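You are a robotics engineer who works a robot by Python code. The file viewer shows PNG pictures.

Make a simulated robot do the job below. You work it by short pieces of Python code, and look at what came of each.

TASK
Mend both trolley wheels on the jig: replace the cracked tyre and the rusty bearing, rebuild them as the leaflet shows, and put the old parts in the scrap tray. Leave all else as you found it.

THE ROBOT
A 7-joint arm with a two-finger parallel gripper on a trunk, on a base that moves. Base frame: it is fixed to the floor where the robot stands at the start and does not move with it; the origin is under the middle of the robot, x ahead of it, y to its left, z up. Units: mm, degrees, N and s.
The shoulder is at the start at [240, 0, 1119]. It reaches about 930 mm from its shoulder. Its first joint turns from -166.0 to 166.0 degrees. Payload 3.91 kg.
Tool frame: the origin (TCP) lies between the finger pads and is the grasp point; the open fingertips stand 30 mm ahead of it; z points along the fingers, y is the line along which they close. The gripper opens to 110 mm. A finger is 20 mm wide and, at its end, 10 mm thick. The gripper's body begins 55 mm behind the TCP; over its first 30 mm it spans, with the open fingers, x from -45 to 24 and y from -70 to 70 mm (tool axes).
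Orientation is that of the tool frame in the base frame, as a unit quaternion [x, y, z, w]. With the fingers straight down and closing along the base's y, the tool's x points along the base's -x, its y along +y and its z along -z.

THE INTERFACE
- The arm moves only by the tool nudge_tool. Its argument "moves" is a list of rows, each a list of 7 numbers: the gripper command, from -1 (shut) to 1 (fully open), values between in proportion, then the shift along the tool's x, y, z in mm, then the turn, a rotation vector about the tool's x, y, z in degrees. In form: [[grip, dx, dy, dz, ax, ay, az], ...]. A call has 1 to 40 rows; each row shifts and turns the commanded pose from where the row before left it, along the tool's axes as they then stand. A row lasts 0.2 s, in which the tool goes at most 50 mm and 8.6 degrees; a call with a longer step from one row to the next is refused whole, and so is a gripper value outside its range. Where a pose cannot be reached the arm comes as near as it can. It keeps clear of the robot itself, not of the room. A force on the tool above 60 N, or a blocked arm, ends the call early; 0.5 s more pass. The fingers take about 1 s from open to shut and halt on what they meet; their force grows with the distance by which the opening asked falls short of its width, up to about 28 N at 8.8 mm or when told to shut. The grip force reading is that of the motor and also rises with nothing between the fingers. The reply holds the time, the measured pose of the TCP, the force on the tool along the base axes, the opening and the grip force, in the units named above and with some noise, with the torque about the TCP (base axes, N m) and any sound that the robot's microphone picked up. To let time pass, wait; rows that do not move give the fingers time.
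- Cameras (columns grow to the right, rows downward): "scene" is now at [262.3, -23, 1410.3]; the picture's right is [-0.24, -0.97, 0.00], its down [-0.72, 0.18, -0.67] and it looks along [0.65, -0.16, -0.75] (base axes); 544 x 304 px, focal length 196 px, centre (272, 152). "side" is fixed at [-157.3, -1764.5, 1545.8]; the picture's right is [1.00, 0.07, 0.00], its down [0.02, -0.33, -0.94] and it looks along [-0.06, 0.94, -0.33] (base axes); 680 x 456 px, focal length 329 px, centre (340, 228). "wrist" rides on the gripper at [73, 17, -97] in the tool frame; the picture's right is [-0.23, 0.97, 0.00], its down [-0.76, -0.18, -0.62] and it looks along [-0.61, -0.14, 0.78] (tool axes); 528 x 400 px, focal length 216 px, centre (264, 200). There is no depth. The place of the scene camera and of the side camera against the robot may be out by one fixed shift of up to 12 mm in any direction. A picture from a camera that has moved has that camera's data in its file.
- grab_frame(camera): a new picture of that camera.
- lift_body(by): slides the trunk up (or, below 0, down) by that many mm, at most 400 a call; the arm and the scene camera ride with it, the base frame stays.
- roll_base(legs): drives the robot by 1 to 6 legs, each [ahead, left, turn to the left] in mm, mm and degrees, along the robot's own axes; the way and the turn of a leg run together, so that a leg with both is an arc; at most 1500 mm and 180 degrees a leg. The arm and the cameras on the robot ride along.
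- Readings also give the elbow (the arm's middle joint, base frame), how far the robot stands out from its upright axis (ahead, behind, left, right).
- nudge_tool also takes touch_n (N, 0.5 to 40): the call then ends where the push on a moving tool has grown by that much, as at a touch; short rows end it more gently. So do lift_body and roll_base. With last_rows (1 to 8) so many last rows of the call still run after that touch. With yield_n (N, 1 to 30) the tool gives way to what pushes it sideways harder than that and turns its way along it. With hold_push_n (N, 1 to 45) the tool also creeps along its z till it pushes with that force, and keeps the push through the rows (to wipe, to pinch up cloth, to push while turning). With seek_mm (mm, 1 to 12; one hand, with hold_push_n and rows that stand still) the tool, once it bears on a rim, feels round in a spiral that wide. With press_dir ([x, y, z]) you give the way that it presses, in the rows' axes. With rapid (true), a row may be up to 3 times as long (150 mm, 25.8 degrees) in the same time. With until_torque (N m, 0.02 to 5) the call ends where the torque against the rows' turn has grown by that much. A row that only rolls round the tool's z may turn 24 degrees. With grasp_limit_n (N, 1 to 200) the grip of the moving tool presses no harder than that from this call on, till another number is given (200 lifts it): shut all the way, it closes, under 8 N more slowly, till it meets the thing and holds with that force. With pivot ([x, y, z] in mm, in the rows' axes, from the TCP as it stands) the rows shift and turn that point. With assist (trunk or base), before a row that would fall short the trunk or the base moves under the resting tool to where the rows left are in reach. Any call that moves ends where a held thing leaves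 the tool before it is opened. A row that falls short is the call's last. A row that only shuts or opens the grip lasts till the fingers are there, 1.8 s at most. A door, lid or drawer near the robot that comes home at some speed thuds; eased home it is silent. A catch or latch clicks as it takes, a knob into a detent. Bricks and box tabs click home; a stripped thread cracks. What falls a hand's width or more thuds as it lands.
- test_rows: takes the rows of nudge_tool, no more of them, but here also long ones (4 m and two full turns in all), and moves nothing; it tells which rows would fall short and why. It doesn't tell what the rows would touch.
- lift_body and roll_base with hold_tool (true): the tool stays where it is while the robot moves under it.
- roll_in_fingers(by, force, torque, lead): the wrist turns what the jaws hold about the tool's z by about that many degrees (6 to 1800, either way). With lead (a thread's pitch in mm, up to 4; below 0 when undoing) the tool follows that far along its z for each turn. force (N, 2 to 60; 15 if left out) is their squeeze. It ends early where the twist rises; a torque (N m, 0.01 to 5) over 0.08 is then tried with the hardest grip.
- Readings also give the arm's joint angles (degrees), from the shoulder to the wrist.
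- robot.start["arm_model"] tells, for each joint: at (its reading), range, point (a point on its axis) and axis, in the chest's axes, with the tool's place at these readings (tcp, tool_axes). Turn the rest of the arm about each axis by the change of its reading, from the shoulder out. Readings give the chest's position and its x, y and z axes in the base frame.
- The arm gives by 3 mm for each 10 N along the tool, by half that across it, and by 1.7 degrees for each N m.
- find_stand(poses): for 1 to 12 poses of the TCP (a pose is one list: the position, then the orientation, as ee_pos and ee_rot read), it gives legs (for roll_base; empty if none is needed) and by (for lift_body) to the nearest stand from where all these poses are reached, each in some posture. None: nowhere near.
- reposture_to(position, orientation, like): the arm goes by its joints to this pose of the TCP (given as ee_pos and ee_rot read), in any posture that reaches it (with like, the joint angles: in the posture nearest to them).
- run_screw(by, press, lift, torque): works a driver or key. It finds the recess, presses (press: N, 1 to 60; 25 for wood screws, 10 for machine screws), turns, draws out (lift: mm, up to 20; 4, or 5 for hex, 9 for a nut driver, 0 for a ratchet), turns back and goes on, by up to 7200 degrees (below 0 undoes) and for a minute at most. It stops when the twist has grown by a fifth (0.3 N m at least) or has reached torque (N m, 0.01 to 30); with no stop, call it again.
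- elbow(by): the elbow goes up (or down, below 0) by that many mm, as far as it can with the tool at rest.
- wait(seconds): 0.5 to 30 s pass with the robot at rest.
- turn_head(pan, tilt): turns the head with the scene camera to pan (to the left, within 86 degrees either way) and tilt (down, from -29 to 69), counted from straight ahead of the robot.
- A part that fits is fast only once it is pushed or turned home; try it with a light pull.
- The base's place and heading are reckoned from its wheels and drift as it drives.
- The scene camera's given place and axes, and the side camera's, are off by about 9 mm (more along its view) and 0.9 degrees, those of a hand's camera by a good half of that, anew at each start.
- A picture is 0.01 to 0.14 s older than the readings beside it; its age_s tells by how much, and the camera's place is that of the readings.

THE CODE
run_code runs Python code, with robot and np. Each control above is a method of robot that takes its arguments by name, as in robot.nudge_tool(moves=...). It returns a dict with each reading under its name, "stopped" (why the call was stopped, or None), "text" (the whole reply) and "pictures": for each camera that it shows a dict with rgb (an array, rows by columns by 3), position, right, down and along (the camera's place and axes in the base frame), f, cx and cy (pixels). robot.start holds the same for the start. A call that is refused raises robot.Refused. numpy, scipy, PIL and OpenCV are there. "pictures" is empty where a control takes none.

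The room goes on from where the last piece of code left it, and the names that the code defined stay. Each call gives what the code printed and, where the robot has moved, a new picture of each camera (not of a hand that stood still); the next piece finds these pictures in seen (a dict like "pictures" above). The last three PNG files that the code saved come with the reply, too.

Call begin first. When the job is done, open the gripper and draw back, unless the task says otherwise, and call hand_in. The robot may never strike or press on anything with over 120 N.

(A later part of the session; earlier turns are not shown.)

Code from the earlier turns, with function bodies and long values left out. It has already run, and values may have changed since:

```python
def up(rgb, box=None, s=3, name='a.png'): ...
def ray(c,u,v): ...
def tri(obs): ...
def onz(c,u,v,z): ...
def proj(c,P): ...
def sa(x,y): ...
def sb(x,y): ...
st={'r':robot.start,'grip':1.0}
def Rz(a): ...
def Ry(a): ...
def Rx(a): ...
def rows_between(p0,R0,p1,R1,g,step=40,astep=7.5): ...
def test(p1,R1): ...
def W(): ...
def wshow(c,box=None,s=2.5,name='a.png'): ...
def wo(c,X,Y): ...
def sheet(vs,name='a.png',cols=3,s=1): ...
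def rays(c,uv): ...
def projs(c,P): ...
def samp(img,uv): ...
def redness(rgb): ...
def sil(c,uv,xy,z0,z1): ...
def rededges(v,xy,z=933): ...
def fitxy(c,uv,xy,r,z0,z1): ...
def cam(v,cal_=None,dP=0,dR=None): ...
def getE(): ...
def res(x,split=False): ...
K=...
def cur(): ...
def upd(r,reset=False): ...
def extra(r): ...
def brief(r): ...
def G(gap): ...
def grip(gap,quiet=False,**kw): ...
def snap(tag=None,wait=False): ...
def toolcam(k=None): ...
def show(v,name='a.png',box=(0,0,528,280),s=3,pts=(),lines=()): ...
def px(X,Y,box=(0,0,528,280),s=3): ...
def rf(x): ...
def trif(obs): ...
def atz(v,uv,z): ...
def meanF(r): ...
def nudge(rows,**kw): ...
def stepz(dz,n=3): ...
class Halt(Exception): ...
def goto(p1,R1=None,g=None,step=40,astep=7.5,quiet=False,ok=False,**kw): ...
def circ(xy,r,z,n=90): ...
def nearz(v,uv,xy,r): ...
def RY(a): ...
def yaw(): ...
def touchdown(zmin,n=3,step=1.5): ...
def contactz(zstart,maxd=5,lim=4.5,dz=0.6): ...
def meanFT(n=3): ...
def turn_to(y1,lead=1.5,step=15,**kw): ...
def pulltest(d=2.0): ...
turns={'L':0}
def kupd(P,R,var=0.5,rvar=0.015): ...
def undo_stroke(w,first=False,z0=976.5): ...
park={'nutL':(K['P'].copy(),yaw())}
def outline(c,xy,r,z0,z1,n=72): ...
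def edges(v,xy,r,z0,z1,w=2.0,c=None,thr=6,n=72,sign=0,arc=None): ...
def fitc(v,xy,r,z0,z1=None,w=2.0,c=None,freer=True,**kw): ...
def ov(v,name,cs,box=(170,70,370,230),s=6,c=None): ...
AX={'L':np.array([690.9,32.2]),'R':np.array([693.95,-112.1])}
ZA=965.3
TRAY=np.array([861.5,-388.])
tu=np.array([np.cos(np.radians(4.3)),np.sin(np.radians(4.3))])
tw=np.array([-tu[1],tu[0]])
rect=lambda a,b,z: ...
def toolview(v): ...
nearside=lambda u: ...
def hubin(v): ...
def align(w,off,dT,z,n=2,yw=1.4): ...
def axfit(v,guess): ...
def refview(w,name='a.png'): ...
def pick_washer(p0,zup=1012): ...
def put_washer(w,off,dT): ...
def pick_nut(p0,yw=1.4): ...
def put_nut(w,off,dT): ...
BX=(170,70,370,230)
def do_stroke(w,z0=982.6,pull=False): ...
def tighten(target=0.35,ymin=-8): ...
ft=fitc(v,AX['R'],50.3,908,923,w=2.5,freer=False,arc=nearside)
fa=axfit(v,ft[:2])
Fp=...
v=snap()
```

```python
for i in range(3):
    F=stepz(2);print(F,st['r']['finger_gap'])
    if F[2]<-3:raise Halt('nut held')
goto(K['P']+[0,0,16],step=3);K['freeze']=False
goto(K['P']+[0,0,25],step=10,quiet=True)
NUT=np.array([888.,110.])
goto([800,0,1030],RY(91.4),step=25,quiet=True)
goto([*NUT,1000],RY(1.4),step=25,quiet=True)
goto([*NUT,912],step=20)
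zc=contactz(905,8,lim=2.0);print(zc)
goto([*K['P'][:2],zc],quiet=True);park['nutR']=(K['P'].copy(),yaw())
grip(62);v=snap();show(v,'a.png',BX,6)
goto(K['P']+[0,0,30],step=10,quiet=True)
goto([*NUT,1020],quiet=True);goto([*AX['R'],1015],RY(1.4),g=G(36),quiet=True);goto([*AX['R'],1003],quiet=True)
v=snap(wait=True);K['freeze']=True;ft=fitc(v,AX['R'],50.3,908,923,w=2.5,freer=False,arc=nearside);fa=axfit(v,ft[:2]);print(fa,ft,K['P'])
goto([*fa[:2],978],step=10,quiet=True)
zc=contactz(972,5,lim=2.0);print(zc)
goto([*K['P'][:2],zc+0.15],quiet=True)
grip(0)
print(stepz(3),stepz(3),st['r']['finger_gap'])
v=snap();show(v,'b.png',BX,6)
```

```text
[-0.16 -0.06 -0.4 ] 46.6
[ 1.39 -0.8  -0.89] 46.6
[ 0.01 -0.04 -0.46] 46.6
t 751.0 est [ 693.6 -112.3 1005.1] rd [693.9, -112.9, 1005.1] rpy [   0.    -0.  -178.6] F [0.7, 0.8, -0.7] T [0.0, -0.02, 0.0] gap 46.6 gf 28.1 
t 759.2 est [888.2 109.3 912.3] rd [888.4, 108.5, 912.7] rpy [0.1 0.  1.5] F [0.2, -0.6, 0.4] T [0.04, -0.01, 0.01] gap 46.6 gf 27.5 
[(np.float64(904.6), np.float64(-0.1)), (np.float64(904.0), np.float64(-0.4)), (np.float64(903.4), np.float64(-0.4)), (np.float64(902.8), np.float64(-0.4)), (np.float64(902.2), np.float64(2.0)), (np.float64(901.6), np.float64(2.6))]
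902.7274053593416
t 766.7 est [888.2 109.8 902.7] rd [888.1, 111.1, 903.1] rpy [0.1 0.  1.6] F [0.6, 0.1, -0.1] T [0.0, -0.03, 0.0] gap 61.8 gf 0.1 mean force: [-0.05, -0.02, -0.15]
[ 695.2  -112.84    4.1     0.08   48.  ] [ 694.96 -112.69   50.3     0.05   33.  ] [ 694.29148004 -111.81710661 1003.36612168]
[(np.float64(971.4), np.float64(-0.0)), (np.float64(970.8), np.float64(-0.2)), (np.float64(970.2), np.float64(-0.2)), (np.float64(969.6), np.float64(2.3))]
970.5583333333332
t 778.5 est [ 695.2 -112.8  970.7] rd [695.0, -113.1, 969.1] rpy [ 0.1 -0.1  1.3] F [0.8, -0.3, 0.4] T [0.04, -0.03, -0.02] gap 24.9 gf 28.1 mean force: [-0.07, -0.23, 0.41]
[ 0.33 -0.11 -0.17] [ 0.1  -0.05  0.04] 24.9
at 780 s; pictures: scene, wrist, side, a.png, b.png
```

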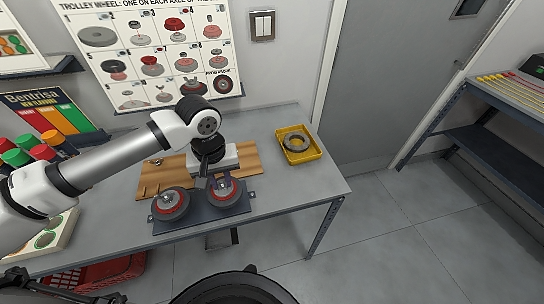

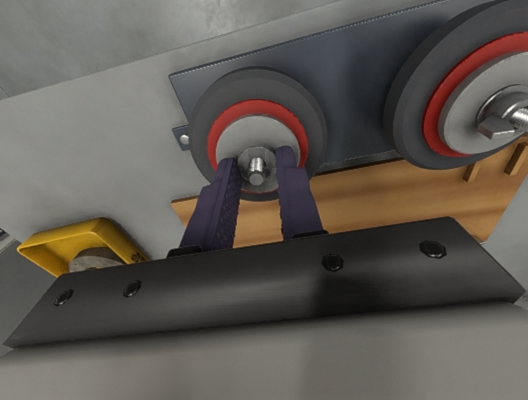

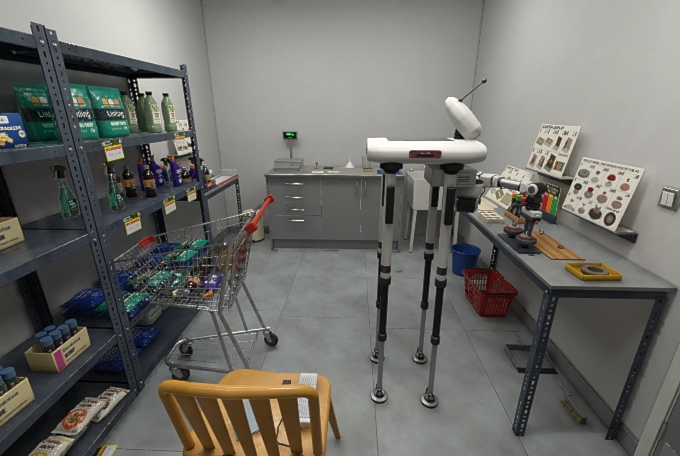

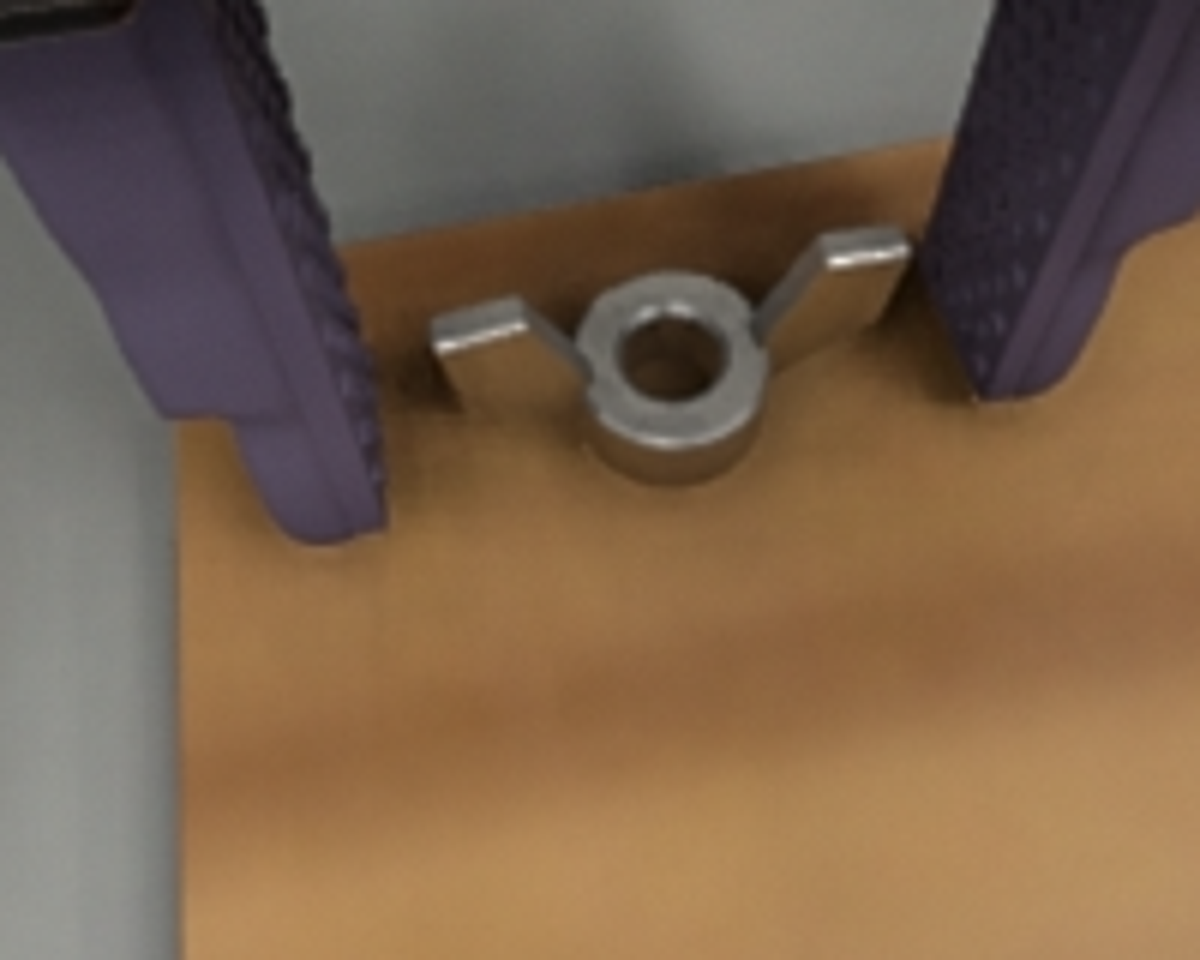

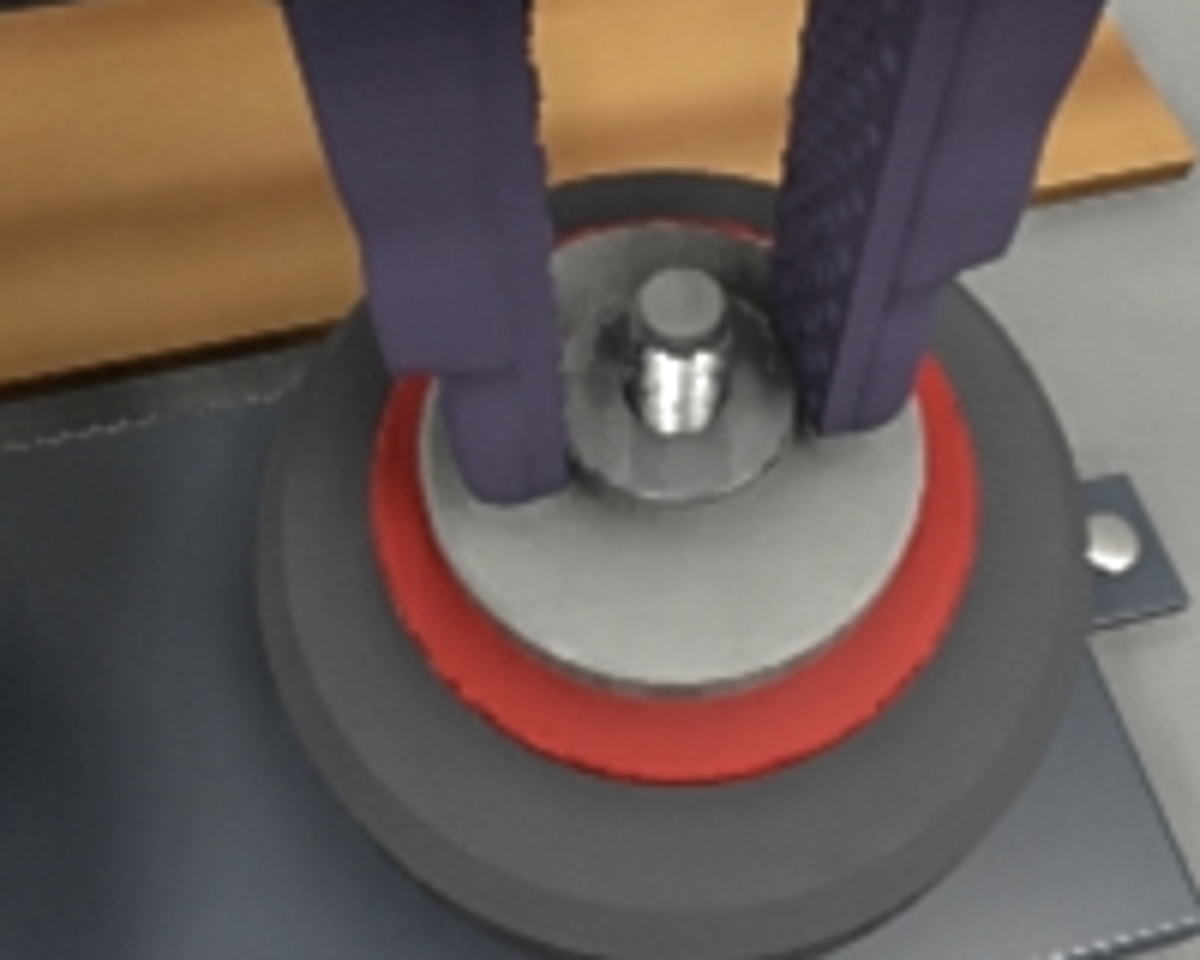

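```python
def setdown(name,xy,zexp,gopen,ztr=1012,step=15):
    K['freeze']=False
    goto([*K['P'][:2],ztr],step=8,quiet=True)
    goto([*xy,ztr],RY(1.4),step=step,quiet=True)
    goto([*xy,zexp+8],step=step,quiet=True)
    g0=st['r']['finger_gap']
    zc=contactz(zexp+2.5,7,lim=2.0);print(name,zc,g0,st['r']['finger_gap'])
    goto([*K['P'][:2],zc+0.1],quiet=True);park[name]=(K['P'].copy(),yaw())
    grip(gopen,quiet=True);v=snap();park[name+'_img']=v
    goto(K['P']+[0,0,25],step=10,quiet=True);goto([*xy,1012],quiet=True);return v
def hover(w,g,z=1003):
    K['freeze']=False
    goto([*AX[w],1012],RY(1.4),g=G(g),quiet=True);goto([*AX[w],z],quiet=True)
    v=snap(wait=True);K['freeze']=True;fa=axfit(v,AX[w]);print('axle',fa,'tool',K['P'].round(1));return v,fa
goto(K['P']+[0,0,24],step=3,quiet=True)
v=setdown('wasR',[838,110],898.2,36);show(v,'a.png',BX,6)
v,fa=hover('R',64)
goto([*fa[:2],968],step=10,quiet=True);r=touchdown(962.8,3,1.5);assert not r['stopped']
grip(0);print(stepz(3),stepz(3),st['r']['finger_gap'])
goto(K['P']+[0,0,32],step=3,quiet=True)
v=setdown('grdR',[882,25],899.2,68);show(v,'b.png',BX,6)
v,fa=hover('R',80);show(v,'c.png',BX,6)
```

```text
[(np.float64(900.1), np.float64(-0.2)), (np.float64(899.7), np.float64(0.3)), (np.float64(898.8), np.float64(0.0)), (np.float64(897.9), np.float64(1.5)), (np.float64(897.3), np.float64(2.1))]
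wasR 898.2241531945391 24.9 24.9
axle [ 694.5  -113.3     4.1     0.12   46.  ] tool [ 693.8 -112.7 1003.2]
t 803.7 est [ 694.5 -113.3  962.8] rd [696.0, -111.6, 962.8] rpy [-0.1 -0.   1.4] F [-0.8, -2.8, 0.1] T [-0.07, 0.0, -0.02] gap 54.8 gf 28.3 mean force: [0.08, -1.5, -0.22]
[-0.49 -2.48 -0.63] [-0.47 -2.48 -0.79] 54.8
  (tracker reset, off by [ 1.7  3.1 -1.9] [-0.2  0.2  0.5] )
[(np.float64(901.0), np.float64(-0.0)), (np.float64(900.4), np.float64(-0.1)), (np.float64(900.0), np.float64(-0.3)), (np.float64(899.4), np.float64(-0.3)), (np.float64(898.8), np.float64(-0.2)), (np.float64(898.2), np.float64(2.4))]
grdR 899.2175067453031 54.8 54.8
axle [ 694.66 -112.22    4.1     0.04   48.  ] tool [ 694.2 -111.8 1002.4]
at 826 s; pictures: scene, wrist, side, a.png, b.png, c.png
```

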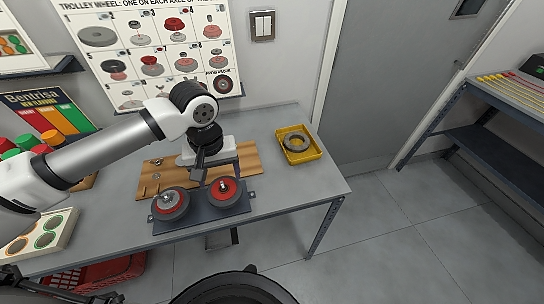

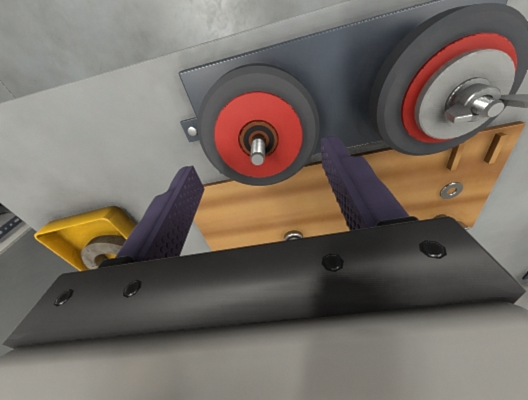

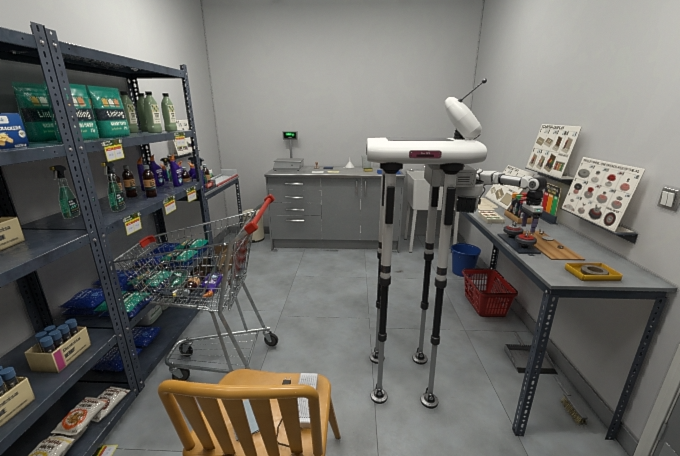

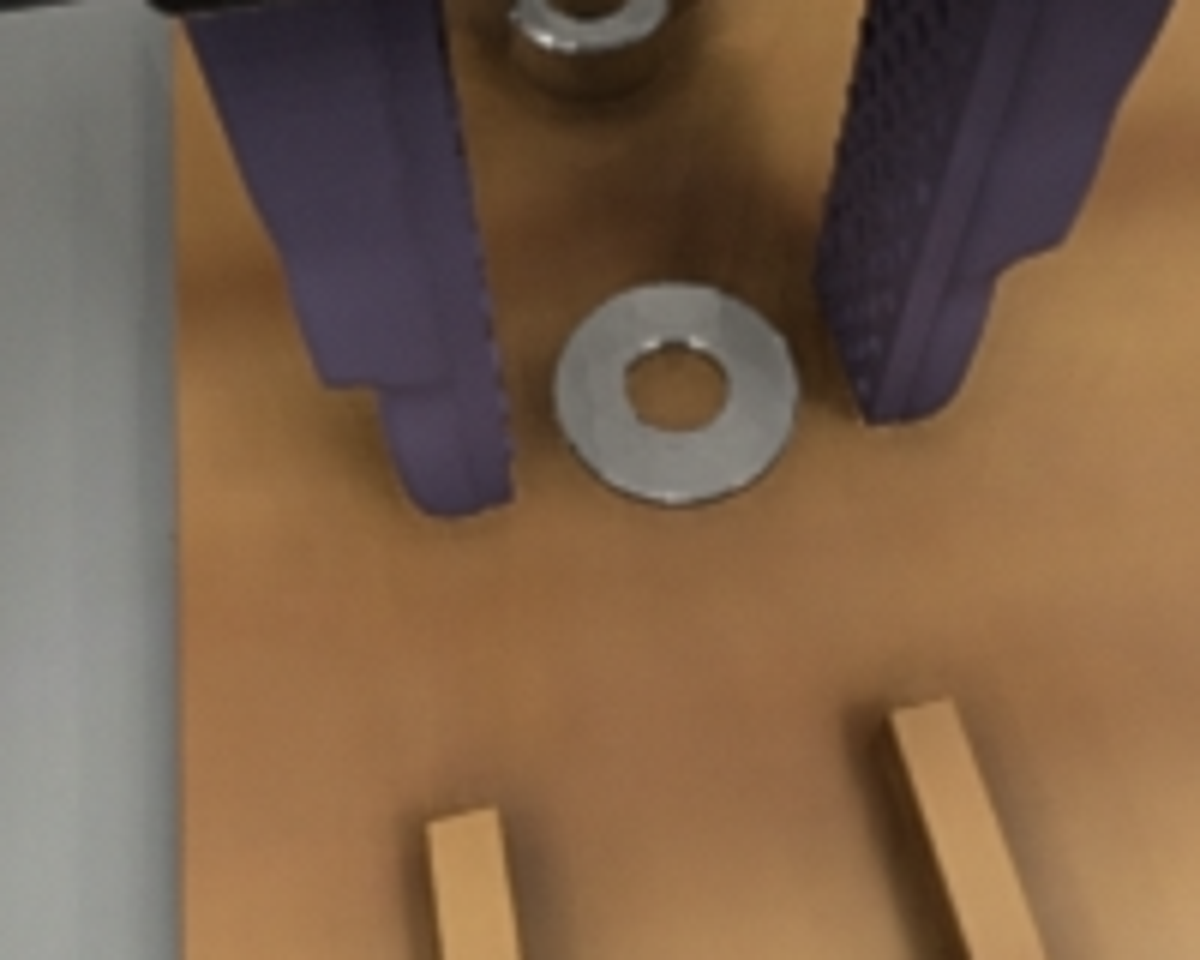

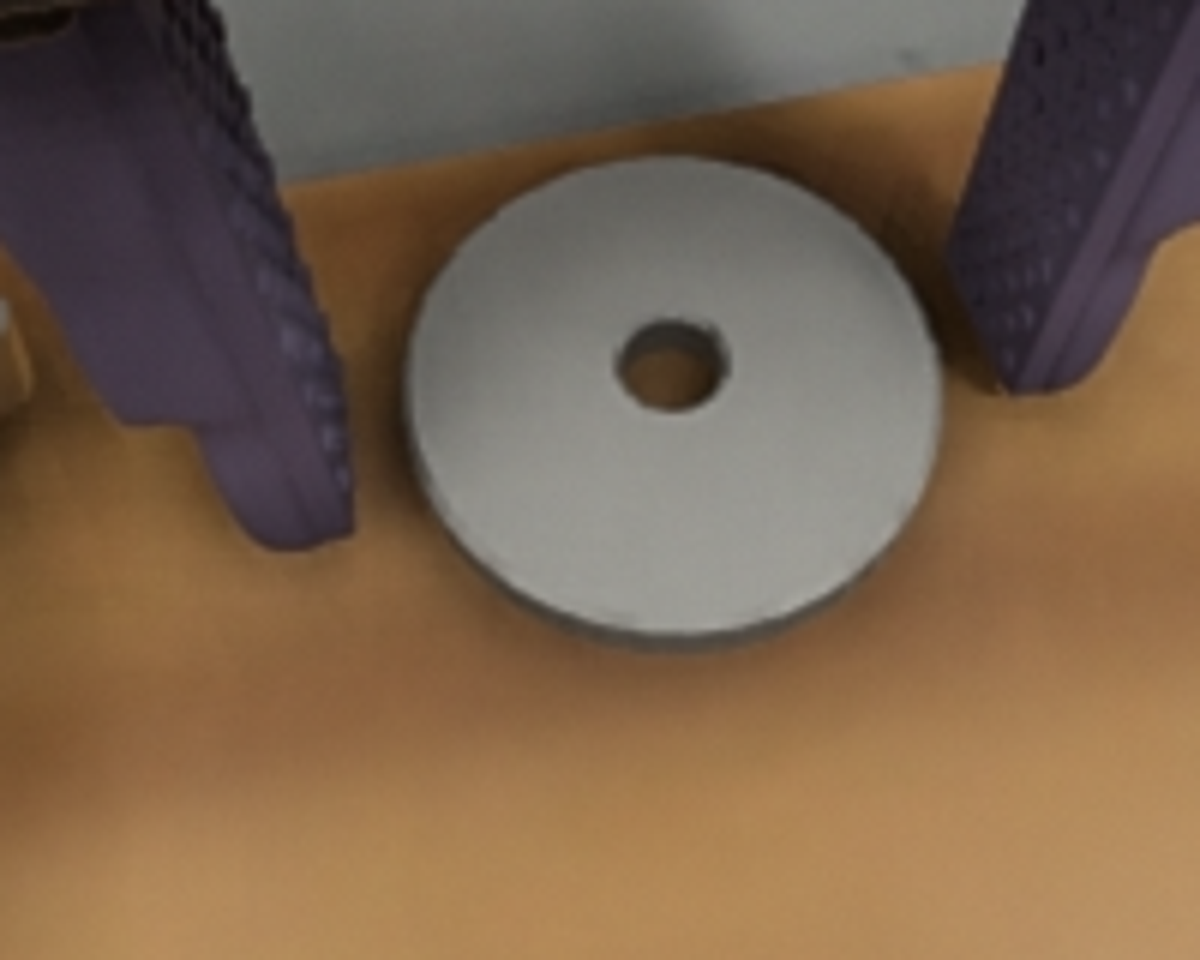

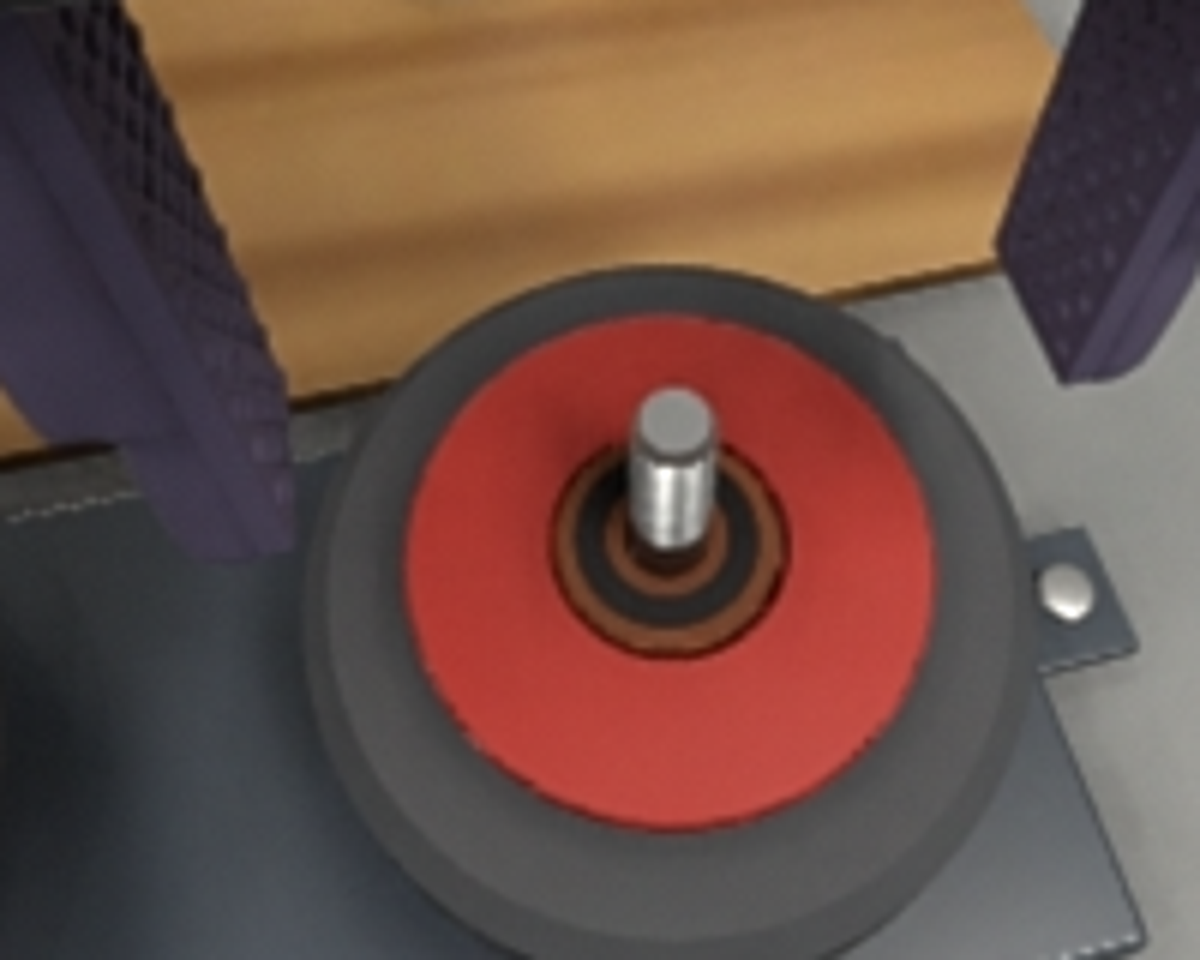

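```python
grip(39,quiet=True)
goto([*fa[:2],968],step=10,quiet=True)
v=snap(wait=True);fb=axfit(v,K['P'][:2]);print(fb,K['P'])
goto([*fb[:2],964],quiet=True)
zc=contactz(962.5,5,lim=2.0);print(zc)
goto([*K['P'][:2],zc-0.3],quiet=True);print(meanFT())
grip(0)
v=snap();show(v,'a.png',BX,6)
print(stepz(2),st['r']['finger_gap'],stepz(2),st['r']['finger_gap'])
v=snap();show(v,'b.png',BX,6)
```

```text
[ 695.08 -111.83    4.1     0.06   46.  ] [ 694.66 -112.22  968.  ]
[(np.float64(961.9), np.float64(-0.5)), (np.float64(961.3), np.float64(0.3)), (np.float64(960.7), np.float64(0.0)), (np.float64(960.1), np.float64(1.5)), (np.float64(959.5), np.float64(1.3)), (np.float64(958.9), np.float64(3.0))]
960.1333333333332
(array([-0.09, -0.08,  0.64]), array([-0.01,  0.  ,  0.01]))
t 837.7 est [ 695.1 -111.8  959.8] rd [695.4, -113.0, 962.7] rpy [0.2 0.  1.2] F [0.0, -0.3, 3.9] T [-0.16, 0.01, 0.04] gap 9.6 gf 28.7 mean force: [-0.24, -0.23, 1.81]
[-0.21  0.09  0.05] 9.6 [-0.38  0.   -6.04] 9.6
at 840 s; pictures: scene, wrist, side, a.png, b.png
```

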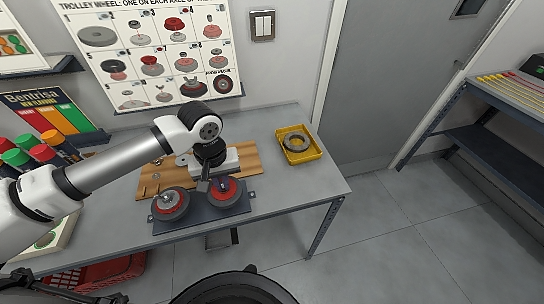

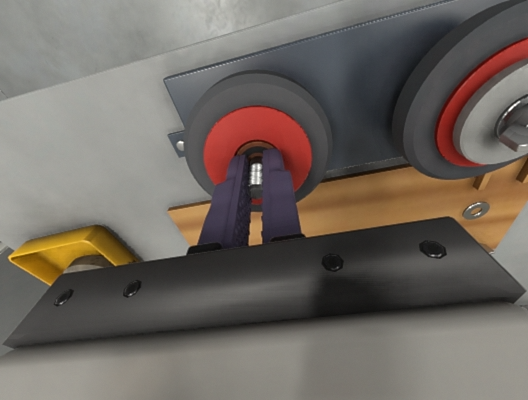

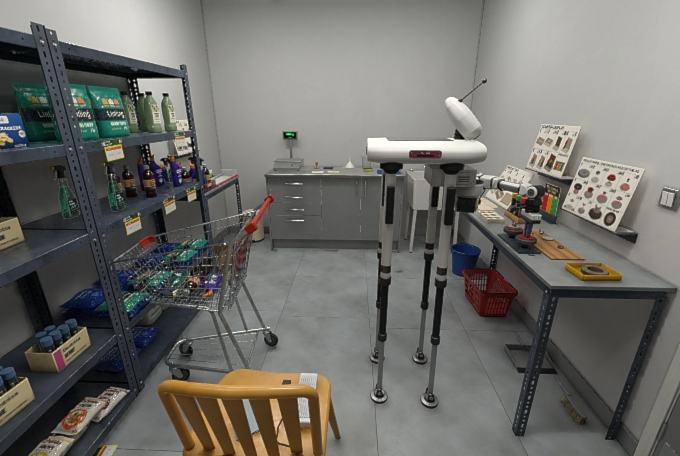

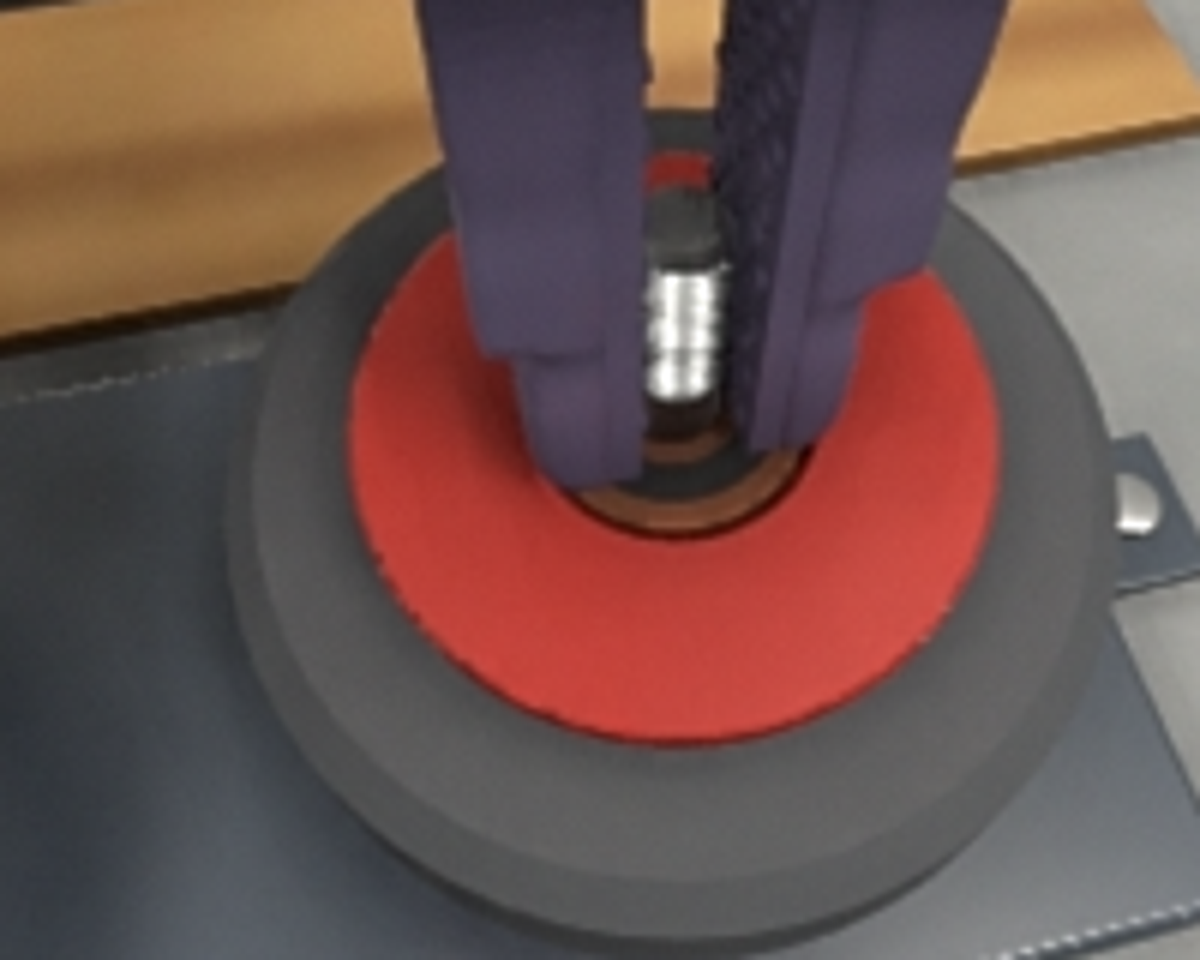

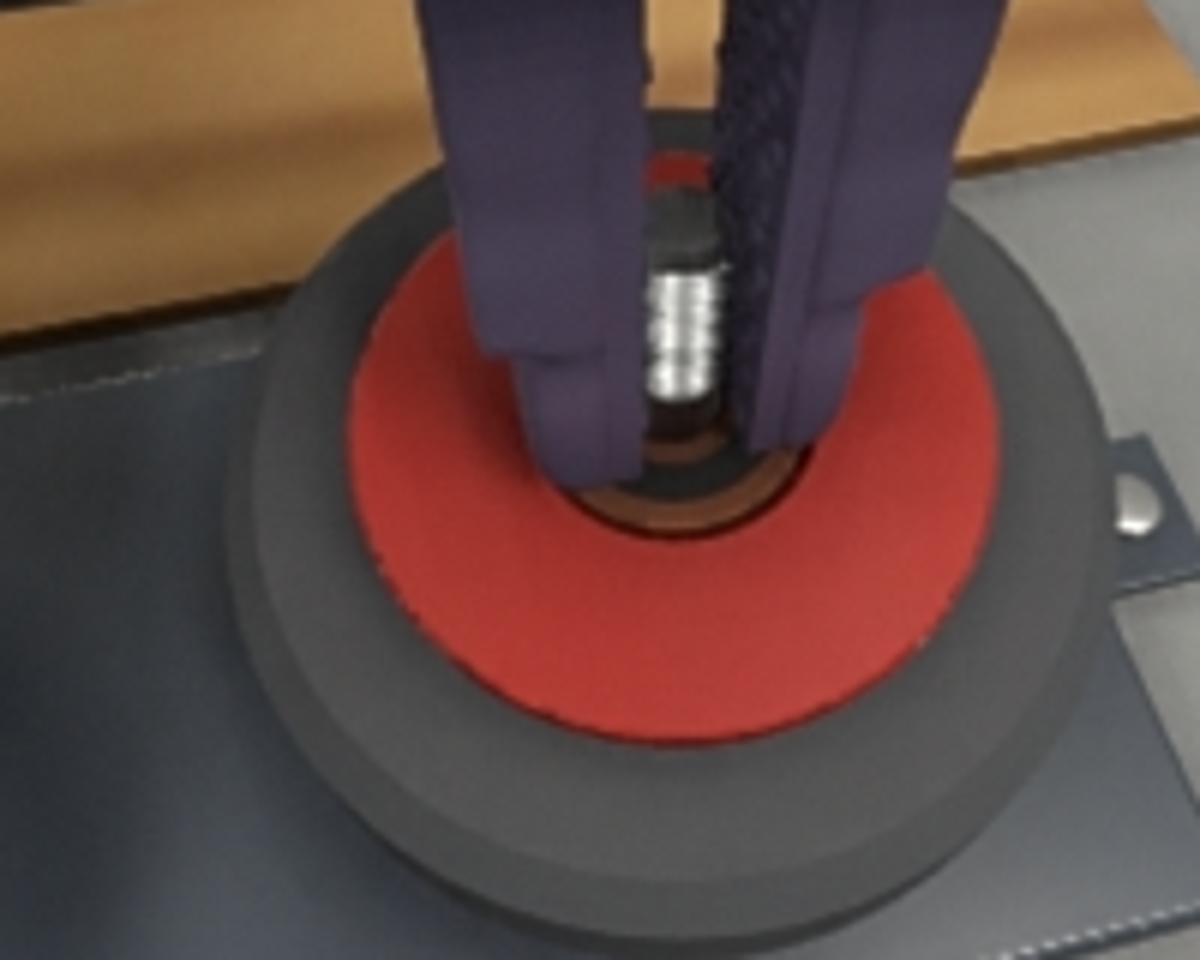

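```python
stepz(-2);grip(36)
v=snap(wait=True);fb=axfit(v,K['P'][:2]);print(fb,K['P'])
zc=contactz(961.5,5,lim=2.0);print(zc)
goto([*K['P'][:2],zc-1.2],quiet=True);print(meanFT())
r=grip(0,grasp_limit_n=7)
r=upd(robot.wait(seconds=1));brief(r)
v=snap();show(v,'a.png',BX,6)
```

```text
t 841.4 est [ 695.1 -111.8  961.8] rd [695.4, -113.0, 962.8] rpy [0.2 0.  1.2] F [-0.4, -0.4, -0.1] T [0.01, 0.0, 0.02] gap 35.6 gf 0.0 mean force: [-0.09, 0.33, 0.04]
[ 694.55 -111.85    4.1     0.06   46.  ] [ 695.08       -111.83        961.83333333]
[(np.float64(960.9), np.float64(0.2)), (np.float64(960.3), np.float64(0.8)), (np.float64(959.7), np.float64(0.9)), (np.float64(959.1), np.float64(2.9))]
960.3041666666666
t 846.1 est [ 695.1 -111.8  959.1] rd [695.5, -111.7, 961.2] rpy [0.2 0.  1.2] F [0.1, 0.9, 2.9] T [0.04, -0.05, 0.01] gap 35.6 gf 0.1 mean force: [0.29, 0.43, 2.95]
(array([0.41, 0.22, 2.88]), array([-0.02, -0.01,  0.04]))
t 848.0 est [ 695.1 -111.8  959.1] rd [696.3, -111.7, 961.1] rpy [0.2 0.  1.2] F [-0.5, -0.7, 3.7] T [-0.02, 0.0, -0.01] gap 29.3 gf 6.8 mean force: [0.2, 0.26, 2.94]
t 849.0 est [ 695.1 -111.8  959.1] rd [696.3, -111.7, 961.1] rpy [0.2 0.  1.2] F [0.4, -0.3, 2.3] T [0.02, -0.01, -0.01] gap 29.3 gf 7.0 mean force: [0.16, 0.01, 2.79]
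at 849 s; pictures: scene, wrist, side, a.png
```

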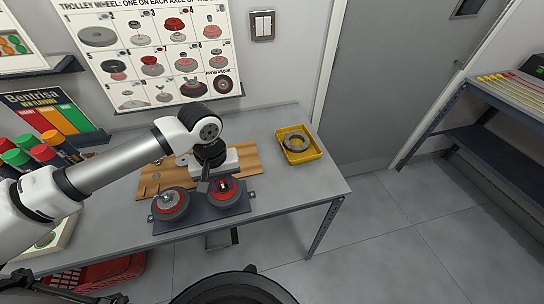

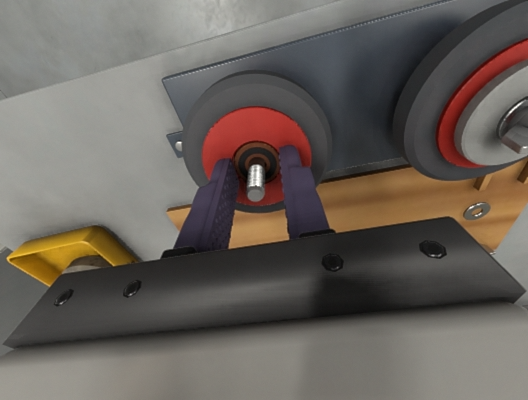

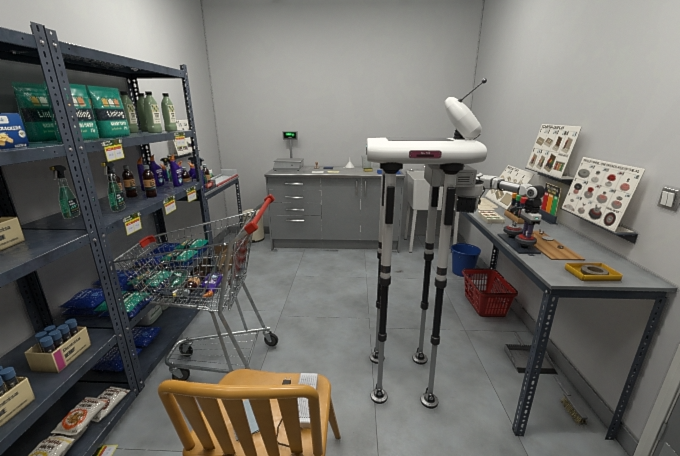

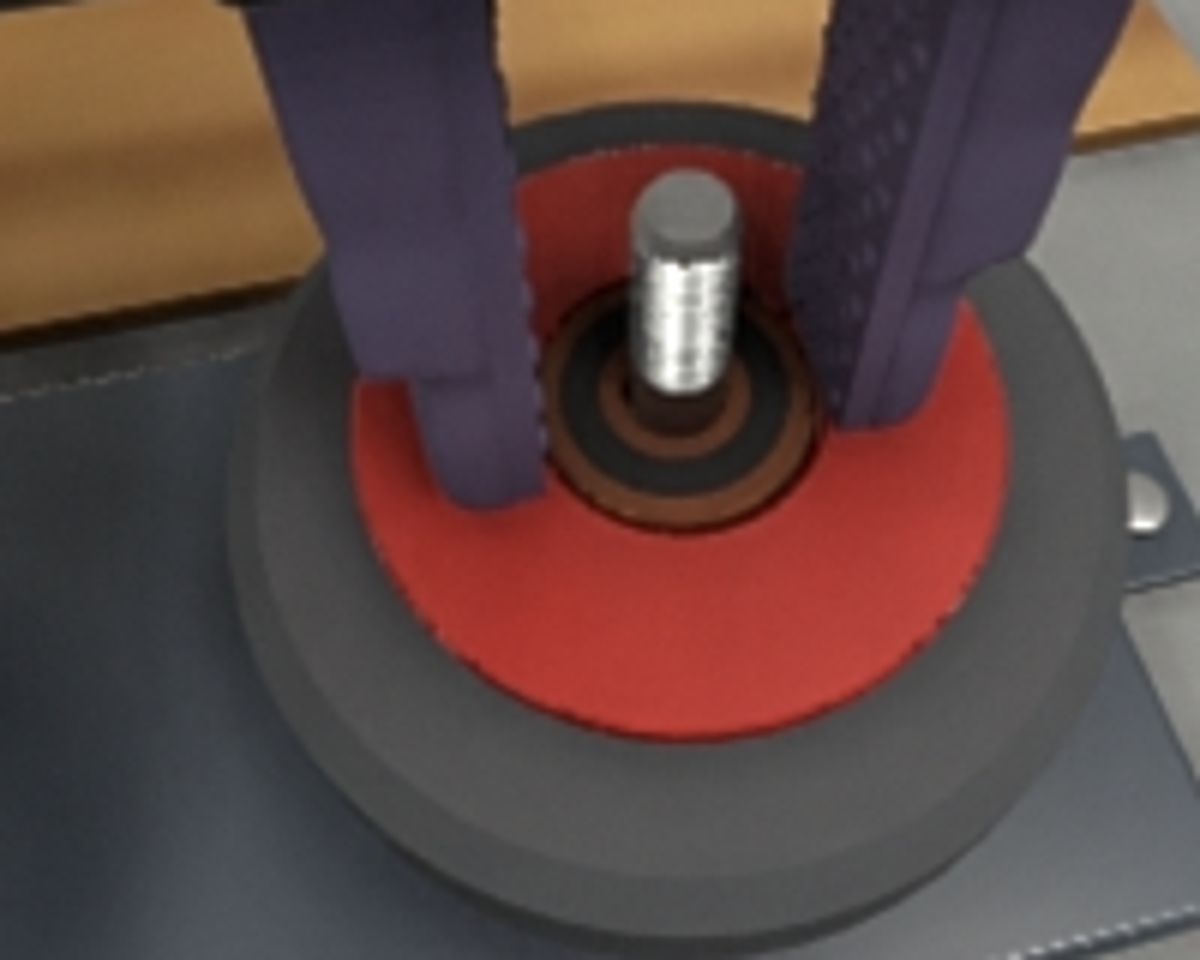

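```python
for dz in (1.2,1,1.5,2,3,4):
    F=stepz(dz,2);print(K['P'].round(1),F,st['r']['finger_gap'],extra(st['r']))
    if st['r']['finger_gap']<27:break
v=snap();show(v,'a.png',BX,6)
```

```text
[ 695.1 -111.8  960.3] [-0.14 -0.7   0.16] 29.3 mean force: [-0.14, -0.7, 0.16]
[ 695.1 -111.8  961.3] [ 0.02  0.22 -0.18] 29.3 mean force: [0.02, 0.22, -0.18]
[ 695.1 -111.8  962.8] [-0.29  0.16 -0.61] 29.3 mean force: [-0.29, 0.16, -0.61]
[ 695.1 -111.8  964.8] [ 0.21 -0.38 -0.24] 29.3 mean force: [0.21, -0.38, -0.24]
[ 695.1 -111.8  967.8] [ 0.26  0.05 -0.11] 29.3 mean force: [0.26, 0.05, -0.11]
[ 695.1 -111.8  971.8] [ 0.18 -0.17 -0.14] 29.3 mean force: [0.18, -0.17, -0.14]
at 853 s; pictures: scene, wrist, side, a.png
```

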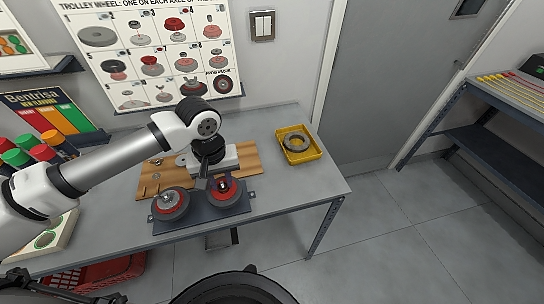

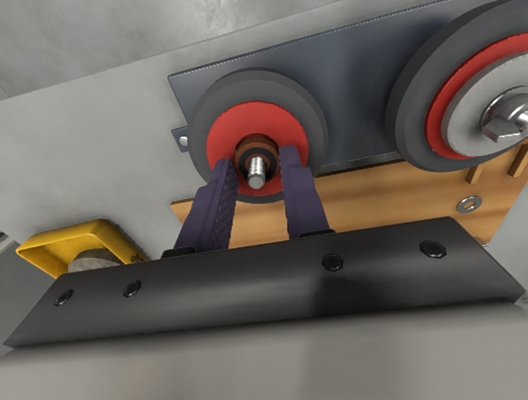

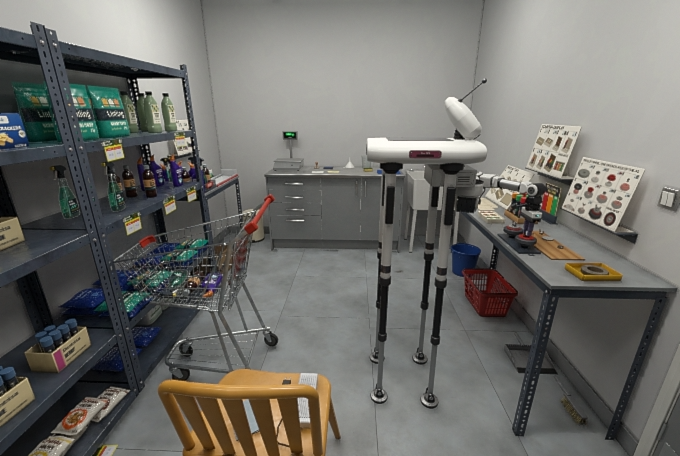

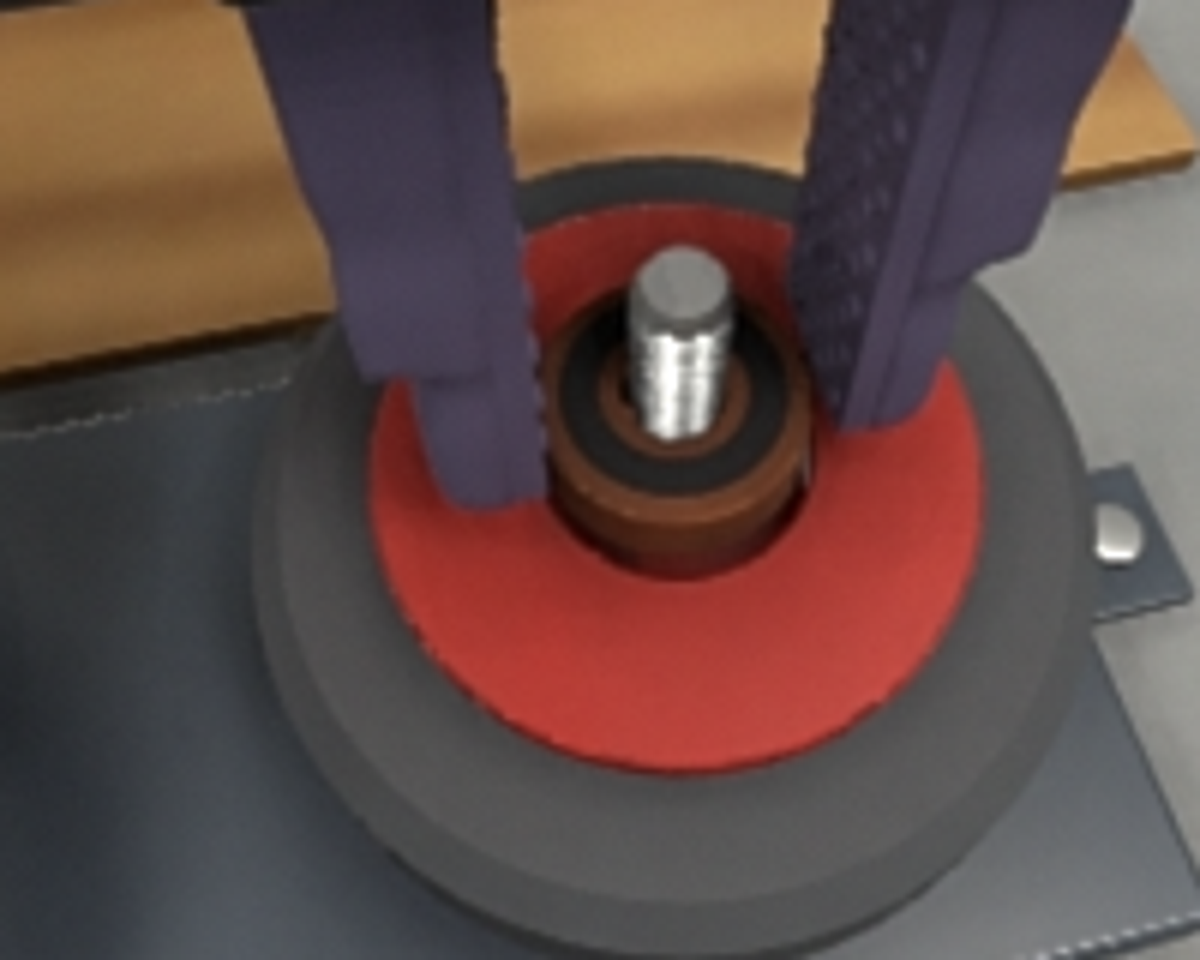

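```python
goto([*K['P'][:2],1012],step=2.5);K['freeze']=False
v=snap();show(v,'a.png',BX,6)
assert st['r']['finger_gap']>28
goto([770,-200,1012],step=10)
goto([775,-220,940],step=8)
SP=TRAY-62*tu+10*tw
goto([*SP,940],RY(4.3),step=10)
v=snap(wait=True)
show(v,'b.png',lines=[projs(cam(v),rect(85,60,887)),projs(cam(v),circ(K['P'][:2],15,865,30))])
```

```text
t 856.9 est [ 695.1 -111.8 1012. ] rd [695.6, -113.1, 1014.7] rpy [0.2 0.  1.2] F [-0.1, 0.2, -0.1] T [-0.02, -0.02, 0.0] gap 29.3 gf 6.8 
t 859.8 est [ 770.5 -201.  1012.5] rd [771.1, -202.1, 1013.0] rpy [0.1 0.1 1.3] F [0.5, 0.2, -0.2] T [0.03, -0.01, -0.01] gap 29.3 gf 6.8 
t 862.2 est [ 775.2 -219.6  940.2] rd [775.4, -219.0, 940.5] rpy [0.1 0.  1.3] F [1.5, -0.4, -0.3] T [-0.03, 0.0, 0.01] gap 29.3 gf 7.4 
t 866.1 est [ 798.6 -382.5  939.9] rd [798.3, -382.3, 939.9] rpy [0.1 0.2 4.3] F [0.1, -0.6, -0.3] T [0.01, 0.05, -0.02] gap 29.3 gf 6.8
at 867 s; pictures: scene, wrist, side, a.png, b.png
```

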